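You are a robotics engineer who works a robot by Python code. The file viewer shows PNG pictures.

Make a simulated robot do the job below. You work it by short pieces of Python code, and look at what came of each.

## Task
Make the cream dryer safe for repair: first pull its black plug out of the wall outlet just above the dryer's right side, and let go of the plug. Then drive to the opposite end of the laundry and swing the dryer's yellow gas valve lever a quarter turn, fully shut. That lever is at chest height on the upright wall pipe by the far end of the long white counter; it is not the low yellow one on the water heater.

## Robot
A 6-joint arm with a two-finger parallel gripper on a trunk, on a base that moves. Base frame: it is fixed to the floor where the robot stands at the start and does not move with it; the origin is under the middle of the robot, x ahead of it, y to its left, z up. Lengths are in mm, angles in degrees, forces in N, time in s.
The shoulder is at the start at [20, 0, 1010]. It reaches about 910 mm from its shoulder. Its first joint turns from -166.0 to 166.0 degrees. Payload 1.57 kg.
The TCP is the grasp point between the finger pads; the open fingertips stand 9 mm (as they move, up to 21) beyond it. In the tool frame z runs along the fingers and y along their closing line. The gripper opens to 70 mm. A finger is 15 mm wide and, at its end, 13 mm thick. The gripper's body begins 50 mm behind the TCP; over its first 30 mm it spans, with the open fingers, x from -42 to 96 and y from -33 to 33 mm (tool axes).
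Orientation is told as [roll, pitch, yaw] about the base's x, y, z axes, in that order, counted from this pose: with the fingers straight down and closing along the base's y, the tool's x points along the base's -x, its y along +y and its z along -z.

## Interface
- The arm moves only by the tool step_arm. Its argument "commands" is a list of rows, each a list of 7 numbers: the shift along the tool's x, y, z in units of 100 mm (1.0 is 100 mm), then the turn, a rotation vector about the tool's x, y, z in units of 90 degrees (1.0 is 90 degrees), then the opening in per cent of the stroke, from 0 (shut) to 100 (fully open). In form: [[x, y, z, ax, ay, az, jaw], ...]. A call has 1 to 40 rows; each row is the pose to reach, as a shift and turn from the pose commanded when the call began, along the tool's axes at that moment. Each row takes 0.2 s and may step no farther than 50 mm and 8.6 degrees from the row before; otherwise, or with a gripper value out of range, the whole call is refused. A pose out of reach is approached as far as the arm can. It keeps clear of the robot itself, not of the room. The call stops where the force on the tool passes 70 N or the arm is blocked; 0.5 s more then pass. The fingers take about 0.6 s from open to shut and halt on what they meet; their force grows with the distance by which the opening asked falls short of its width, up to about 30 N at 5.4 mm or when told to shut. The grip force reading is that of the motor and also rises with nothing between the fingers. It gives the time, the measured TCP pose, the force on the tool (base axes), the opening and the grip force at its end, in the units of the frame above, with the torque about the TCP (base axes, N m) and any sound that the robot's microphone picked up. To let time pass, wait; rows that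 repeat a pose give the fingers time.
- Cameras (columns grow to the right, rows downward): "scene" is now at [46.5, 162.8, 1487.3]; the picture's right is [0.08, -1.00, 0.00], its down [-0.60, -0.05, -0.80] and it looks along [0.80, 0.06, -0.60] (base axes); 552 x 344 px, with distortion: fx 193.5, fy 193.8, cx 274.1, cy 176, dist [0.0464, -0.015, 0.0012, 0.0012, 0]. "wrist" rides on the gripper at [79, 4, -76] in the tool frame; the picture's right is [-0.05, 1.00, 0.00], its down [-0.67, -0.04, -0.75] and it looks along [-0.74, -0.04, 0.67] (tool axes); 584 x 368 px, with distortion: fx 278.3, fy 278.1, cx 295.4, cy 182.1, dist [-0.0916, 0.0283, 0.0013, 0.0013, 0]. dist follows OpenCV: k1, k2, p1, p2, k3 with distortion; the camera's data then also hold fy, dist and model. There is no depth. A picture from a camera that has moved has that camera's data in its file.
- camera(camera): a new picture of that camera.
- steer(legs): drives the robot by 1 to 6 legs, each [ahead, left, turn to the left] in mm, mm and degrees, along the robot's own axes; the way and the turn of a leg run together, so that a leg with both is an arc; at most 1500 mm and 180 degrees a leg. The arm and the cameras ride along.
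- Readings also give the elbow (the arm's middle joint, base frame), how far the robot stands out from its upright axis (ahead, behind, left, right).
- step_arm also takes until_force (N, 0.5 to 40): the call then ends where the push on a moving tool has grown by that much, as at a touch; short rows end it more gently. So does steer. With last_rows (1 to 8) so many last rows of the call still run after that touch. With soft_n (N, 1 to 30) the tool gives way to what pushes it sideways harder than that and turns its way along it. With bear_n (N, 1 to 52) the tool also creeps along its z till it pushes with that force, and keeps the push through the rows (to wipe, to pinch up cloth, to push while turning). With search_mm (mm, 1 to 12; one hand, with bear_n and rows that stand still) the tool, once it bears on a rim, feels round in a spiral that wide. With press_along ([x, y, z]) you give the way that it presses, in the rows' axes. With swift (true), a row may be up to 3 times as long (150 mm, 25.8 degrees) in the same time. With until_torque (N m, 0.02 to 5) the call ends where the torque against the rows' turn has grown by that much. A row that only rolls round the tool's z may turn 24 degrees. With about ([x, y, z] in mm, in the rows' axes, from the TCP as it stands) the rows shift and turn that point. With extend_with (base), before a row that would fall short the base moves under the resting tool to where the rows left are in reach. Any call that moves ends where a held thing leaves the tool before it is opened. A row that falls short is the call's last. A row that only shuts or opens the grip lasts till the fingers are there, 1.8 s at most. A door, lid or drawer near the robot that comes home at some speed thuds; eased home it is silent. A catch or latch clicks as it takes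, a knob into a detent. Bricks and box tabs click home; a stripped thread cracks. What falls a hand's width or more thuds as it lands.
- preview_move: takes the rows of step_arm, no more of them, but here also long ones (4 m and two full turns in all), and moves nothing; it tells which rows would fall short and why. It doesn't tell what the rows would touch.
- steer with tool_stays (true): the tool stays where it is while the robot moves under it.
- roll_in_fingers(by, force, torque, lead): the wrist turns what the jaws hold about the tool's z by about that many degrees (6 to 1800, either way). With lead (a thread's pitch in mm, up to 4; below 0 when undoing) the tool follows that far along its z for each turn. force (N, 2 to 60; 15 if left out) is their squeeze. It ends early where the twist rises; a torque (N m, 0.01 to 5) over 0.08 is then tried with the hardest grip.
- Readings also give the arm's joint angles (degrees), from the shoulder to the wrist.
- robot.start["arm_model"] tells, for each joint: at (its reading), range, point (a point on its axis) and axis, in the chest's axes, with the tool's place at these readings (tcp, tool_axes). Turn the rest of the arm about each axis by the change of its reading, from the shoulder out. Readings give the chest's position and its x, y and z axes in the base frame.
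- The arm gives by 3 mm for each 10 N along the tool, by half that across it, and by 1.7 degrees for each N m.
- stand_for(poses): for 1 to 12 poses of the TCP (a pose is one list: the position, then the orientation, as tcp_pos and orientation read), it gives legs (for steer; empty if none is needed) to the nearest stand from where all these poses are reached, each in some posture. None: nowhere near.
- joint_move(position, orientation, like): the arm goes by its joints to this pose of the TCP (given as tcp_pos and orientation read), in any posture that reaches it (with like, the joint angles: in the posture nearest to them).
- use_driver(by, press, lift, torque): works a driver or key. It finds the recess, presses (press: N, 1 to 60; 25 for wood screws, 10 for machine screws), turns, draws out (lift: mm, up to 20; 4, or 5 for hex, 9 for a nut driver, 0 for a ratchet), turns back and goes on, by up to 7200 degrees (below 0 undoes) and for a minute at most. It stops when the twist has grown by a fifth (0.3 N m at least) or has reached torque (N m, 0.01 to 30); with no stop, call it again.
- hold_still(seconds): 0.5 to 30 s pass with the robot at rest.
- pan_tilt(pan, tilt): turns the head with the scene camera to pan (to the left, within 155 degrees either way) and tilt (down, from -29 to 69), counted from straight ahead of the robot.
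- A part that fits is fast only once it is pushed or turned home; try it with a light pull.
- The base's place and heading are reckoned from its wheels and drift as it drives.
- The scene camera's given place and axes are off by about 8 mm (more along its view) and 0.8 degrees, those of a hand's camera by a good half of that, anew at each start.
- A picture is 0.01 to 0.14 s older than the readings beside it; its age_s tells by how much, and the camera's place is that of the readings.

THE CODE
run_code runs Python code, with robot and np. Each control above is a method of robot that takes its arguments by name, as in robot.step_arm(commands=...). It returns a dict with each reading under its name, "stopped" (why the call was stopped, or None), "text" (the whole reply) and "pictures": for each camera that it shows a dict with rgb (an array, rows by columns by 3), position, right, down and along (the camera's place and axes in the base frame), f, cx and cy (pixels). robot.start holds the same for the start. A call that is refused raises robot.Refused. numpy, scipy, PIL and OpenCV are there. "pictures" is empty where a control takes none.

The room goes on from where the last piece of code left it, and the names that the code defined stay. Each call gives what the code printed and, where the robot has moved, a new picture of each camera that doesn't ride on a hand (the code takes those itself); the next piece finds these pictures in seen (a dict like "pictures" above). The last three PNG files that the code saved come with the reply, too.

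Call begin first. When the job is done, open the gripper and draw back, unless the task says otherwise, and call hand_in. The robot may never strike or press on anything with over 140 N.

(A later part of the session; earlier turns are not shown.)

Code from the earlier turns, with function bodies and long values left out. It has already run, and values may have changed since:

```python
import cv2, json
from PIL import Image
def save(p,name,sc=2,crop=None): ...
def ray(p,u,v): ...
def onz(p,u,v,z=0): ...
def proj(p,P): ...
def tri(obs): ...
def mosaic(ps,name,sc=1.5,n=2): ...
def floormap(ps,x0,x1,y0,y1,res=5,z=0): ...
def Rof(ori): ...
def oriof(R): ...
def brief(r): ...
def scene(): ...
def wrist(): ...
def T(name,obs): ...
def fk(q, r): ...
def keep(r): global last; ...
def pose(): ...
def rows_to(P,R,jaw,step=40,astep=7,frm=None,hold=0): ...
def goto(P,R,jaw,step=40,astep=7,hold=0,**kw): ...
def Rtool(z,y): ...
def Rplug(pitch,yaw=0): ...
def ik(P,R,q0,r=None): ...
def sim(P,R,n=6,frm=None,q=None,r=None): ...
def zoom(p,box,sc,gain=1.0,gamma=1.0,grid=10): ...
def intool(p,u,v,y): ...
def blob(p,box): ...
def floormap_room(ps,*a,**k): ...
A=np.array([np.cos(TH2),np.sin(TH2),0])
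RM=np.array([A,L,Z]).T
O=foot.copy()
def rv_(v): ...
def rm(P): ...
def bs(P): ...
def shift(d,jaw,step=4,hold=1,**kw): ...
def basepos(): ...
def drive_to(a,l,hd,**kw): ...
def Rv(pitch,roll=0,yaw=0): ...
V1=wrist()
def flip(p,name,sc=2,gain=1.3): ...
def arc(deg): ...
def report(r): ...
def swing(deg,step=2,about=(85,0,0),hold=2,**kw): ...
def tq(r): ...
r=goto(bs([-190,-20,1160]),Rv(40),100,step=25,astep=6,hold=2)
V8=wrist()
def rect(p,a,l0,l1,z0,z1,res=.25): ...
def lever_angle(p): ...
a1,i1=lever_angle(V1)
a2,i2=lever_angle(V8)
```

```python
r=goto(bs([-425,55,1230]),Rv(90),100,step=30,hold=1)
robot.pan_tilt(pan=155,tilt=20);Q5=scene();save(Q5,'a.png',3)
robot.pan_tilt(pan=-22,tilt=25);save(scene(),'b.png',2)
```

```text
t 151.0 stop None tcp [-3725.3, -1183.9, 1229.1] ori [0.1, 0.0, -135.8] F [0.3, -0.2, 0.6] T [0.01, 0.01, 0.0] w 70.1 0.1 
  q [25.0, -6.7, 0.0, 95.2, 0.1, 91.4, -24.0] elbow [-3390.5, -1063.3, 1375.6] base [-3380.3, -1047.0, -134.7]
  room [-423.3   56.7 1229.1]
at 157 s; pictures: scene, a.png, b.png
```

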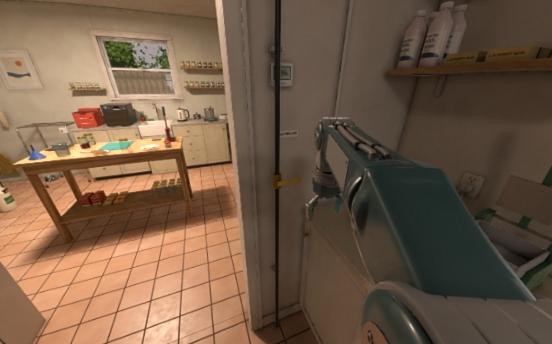

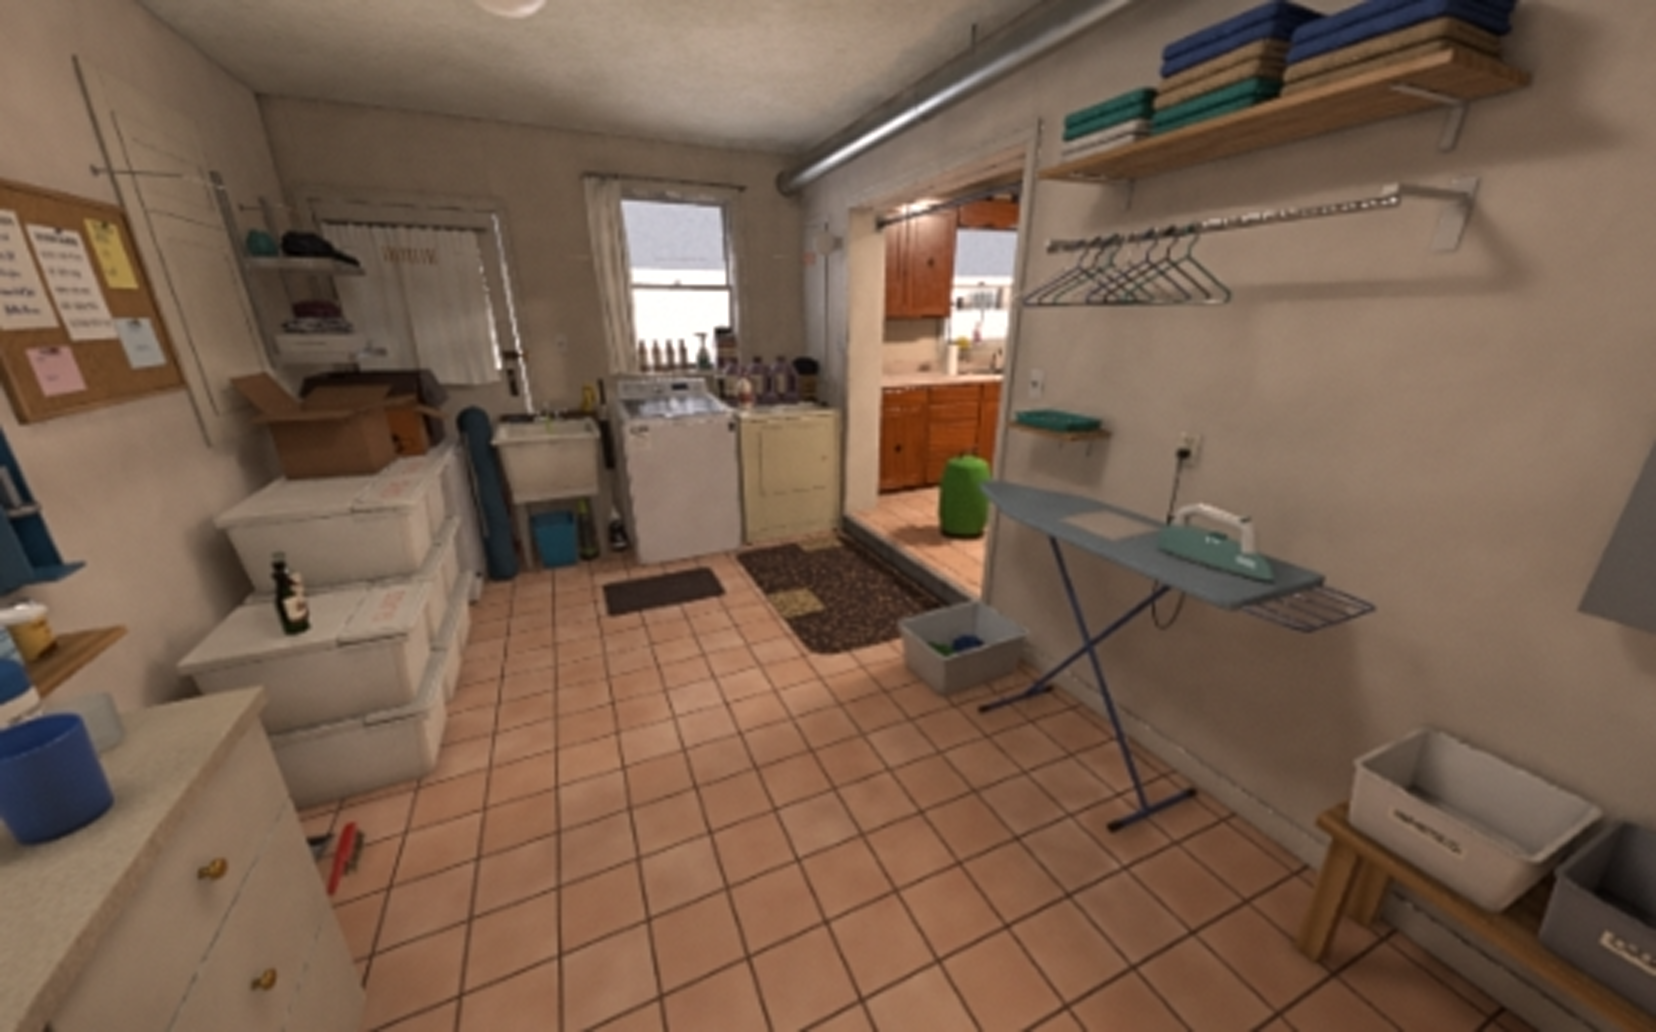

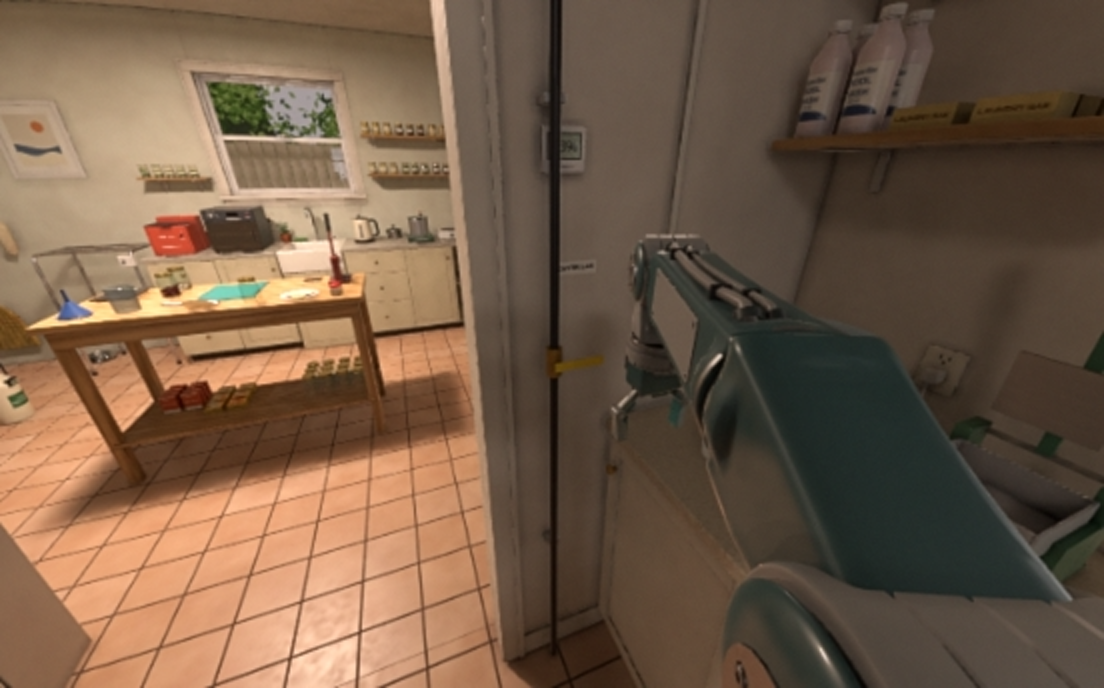

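Request:
hand_in()

```text
Handed in.
```

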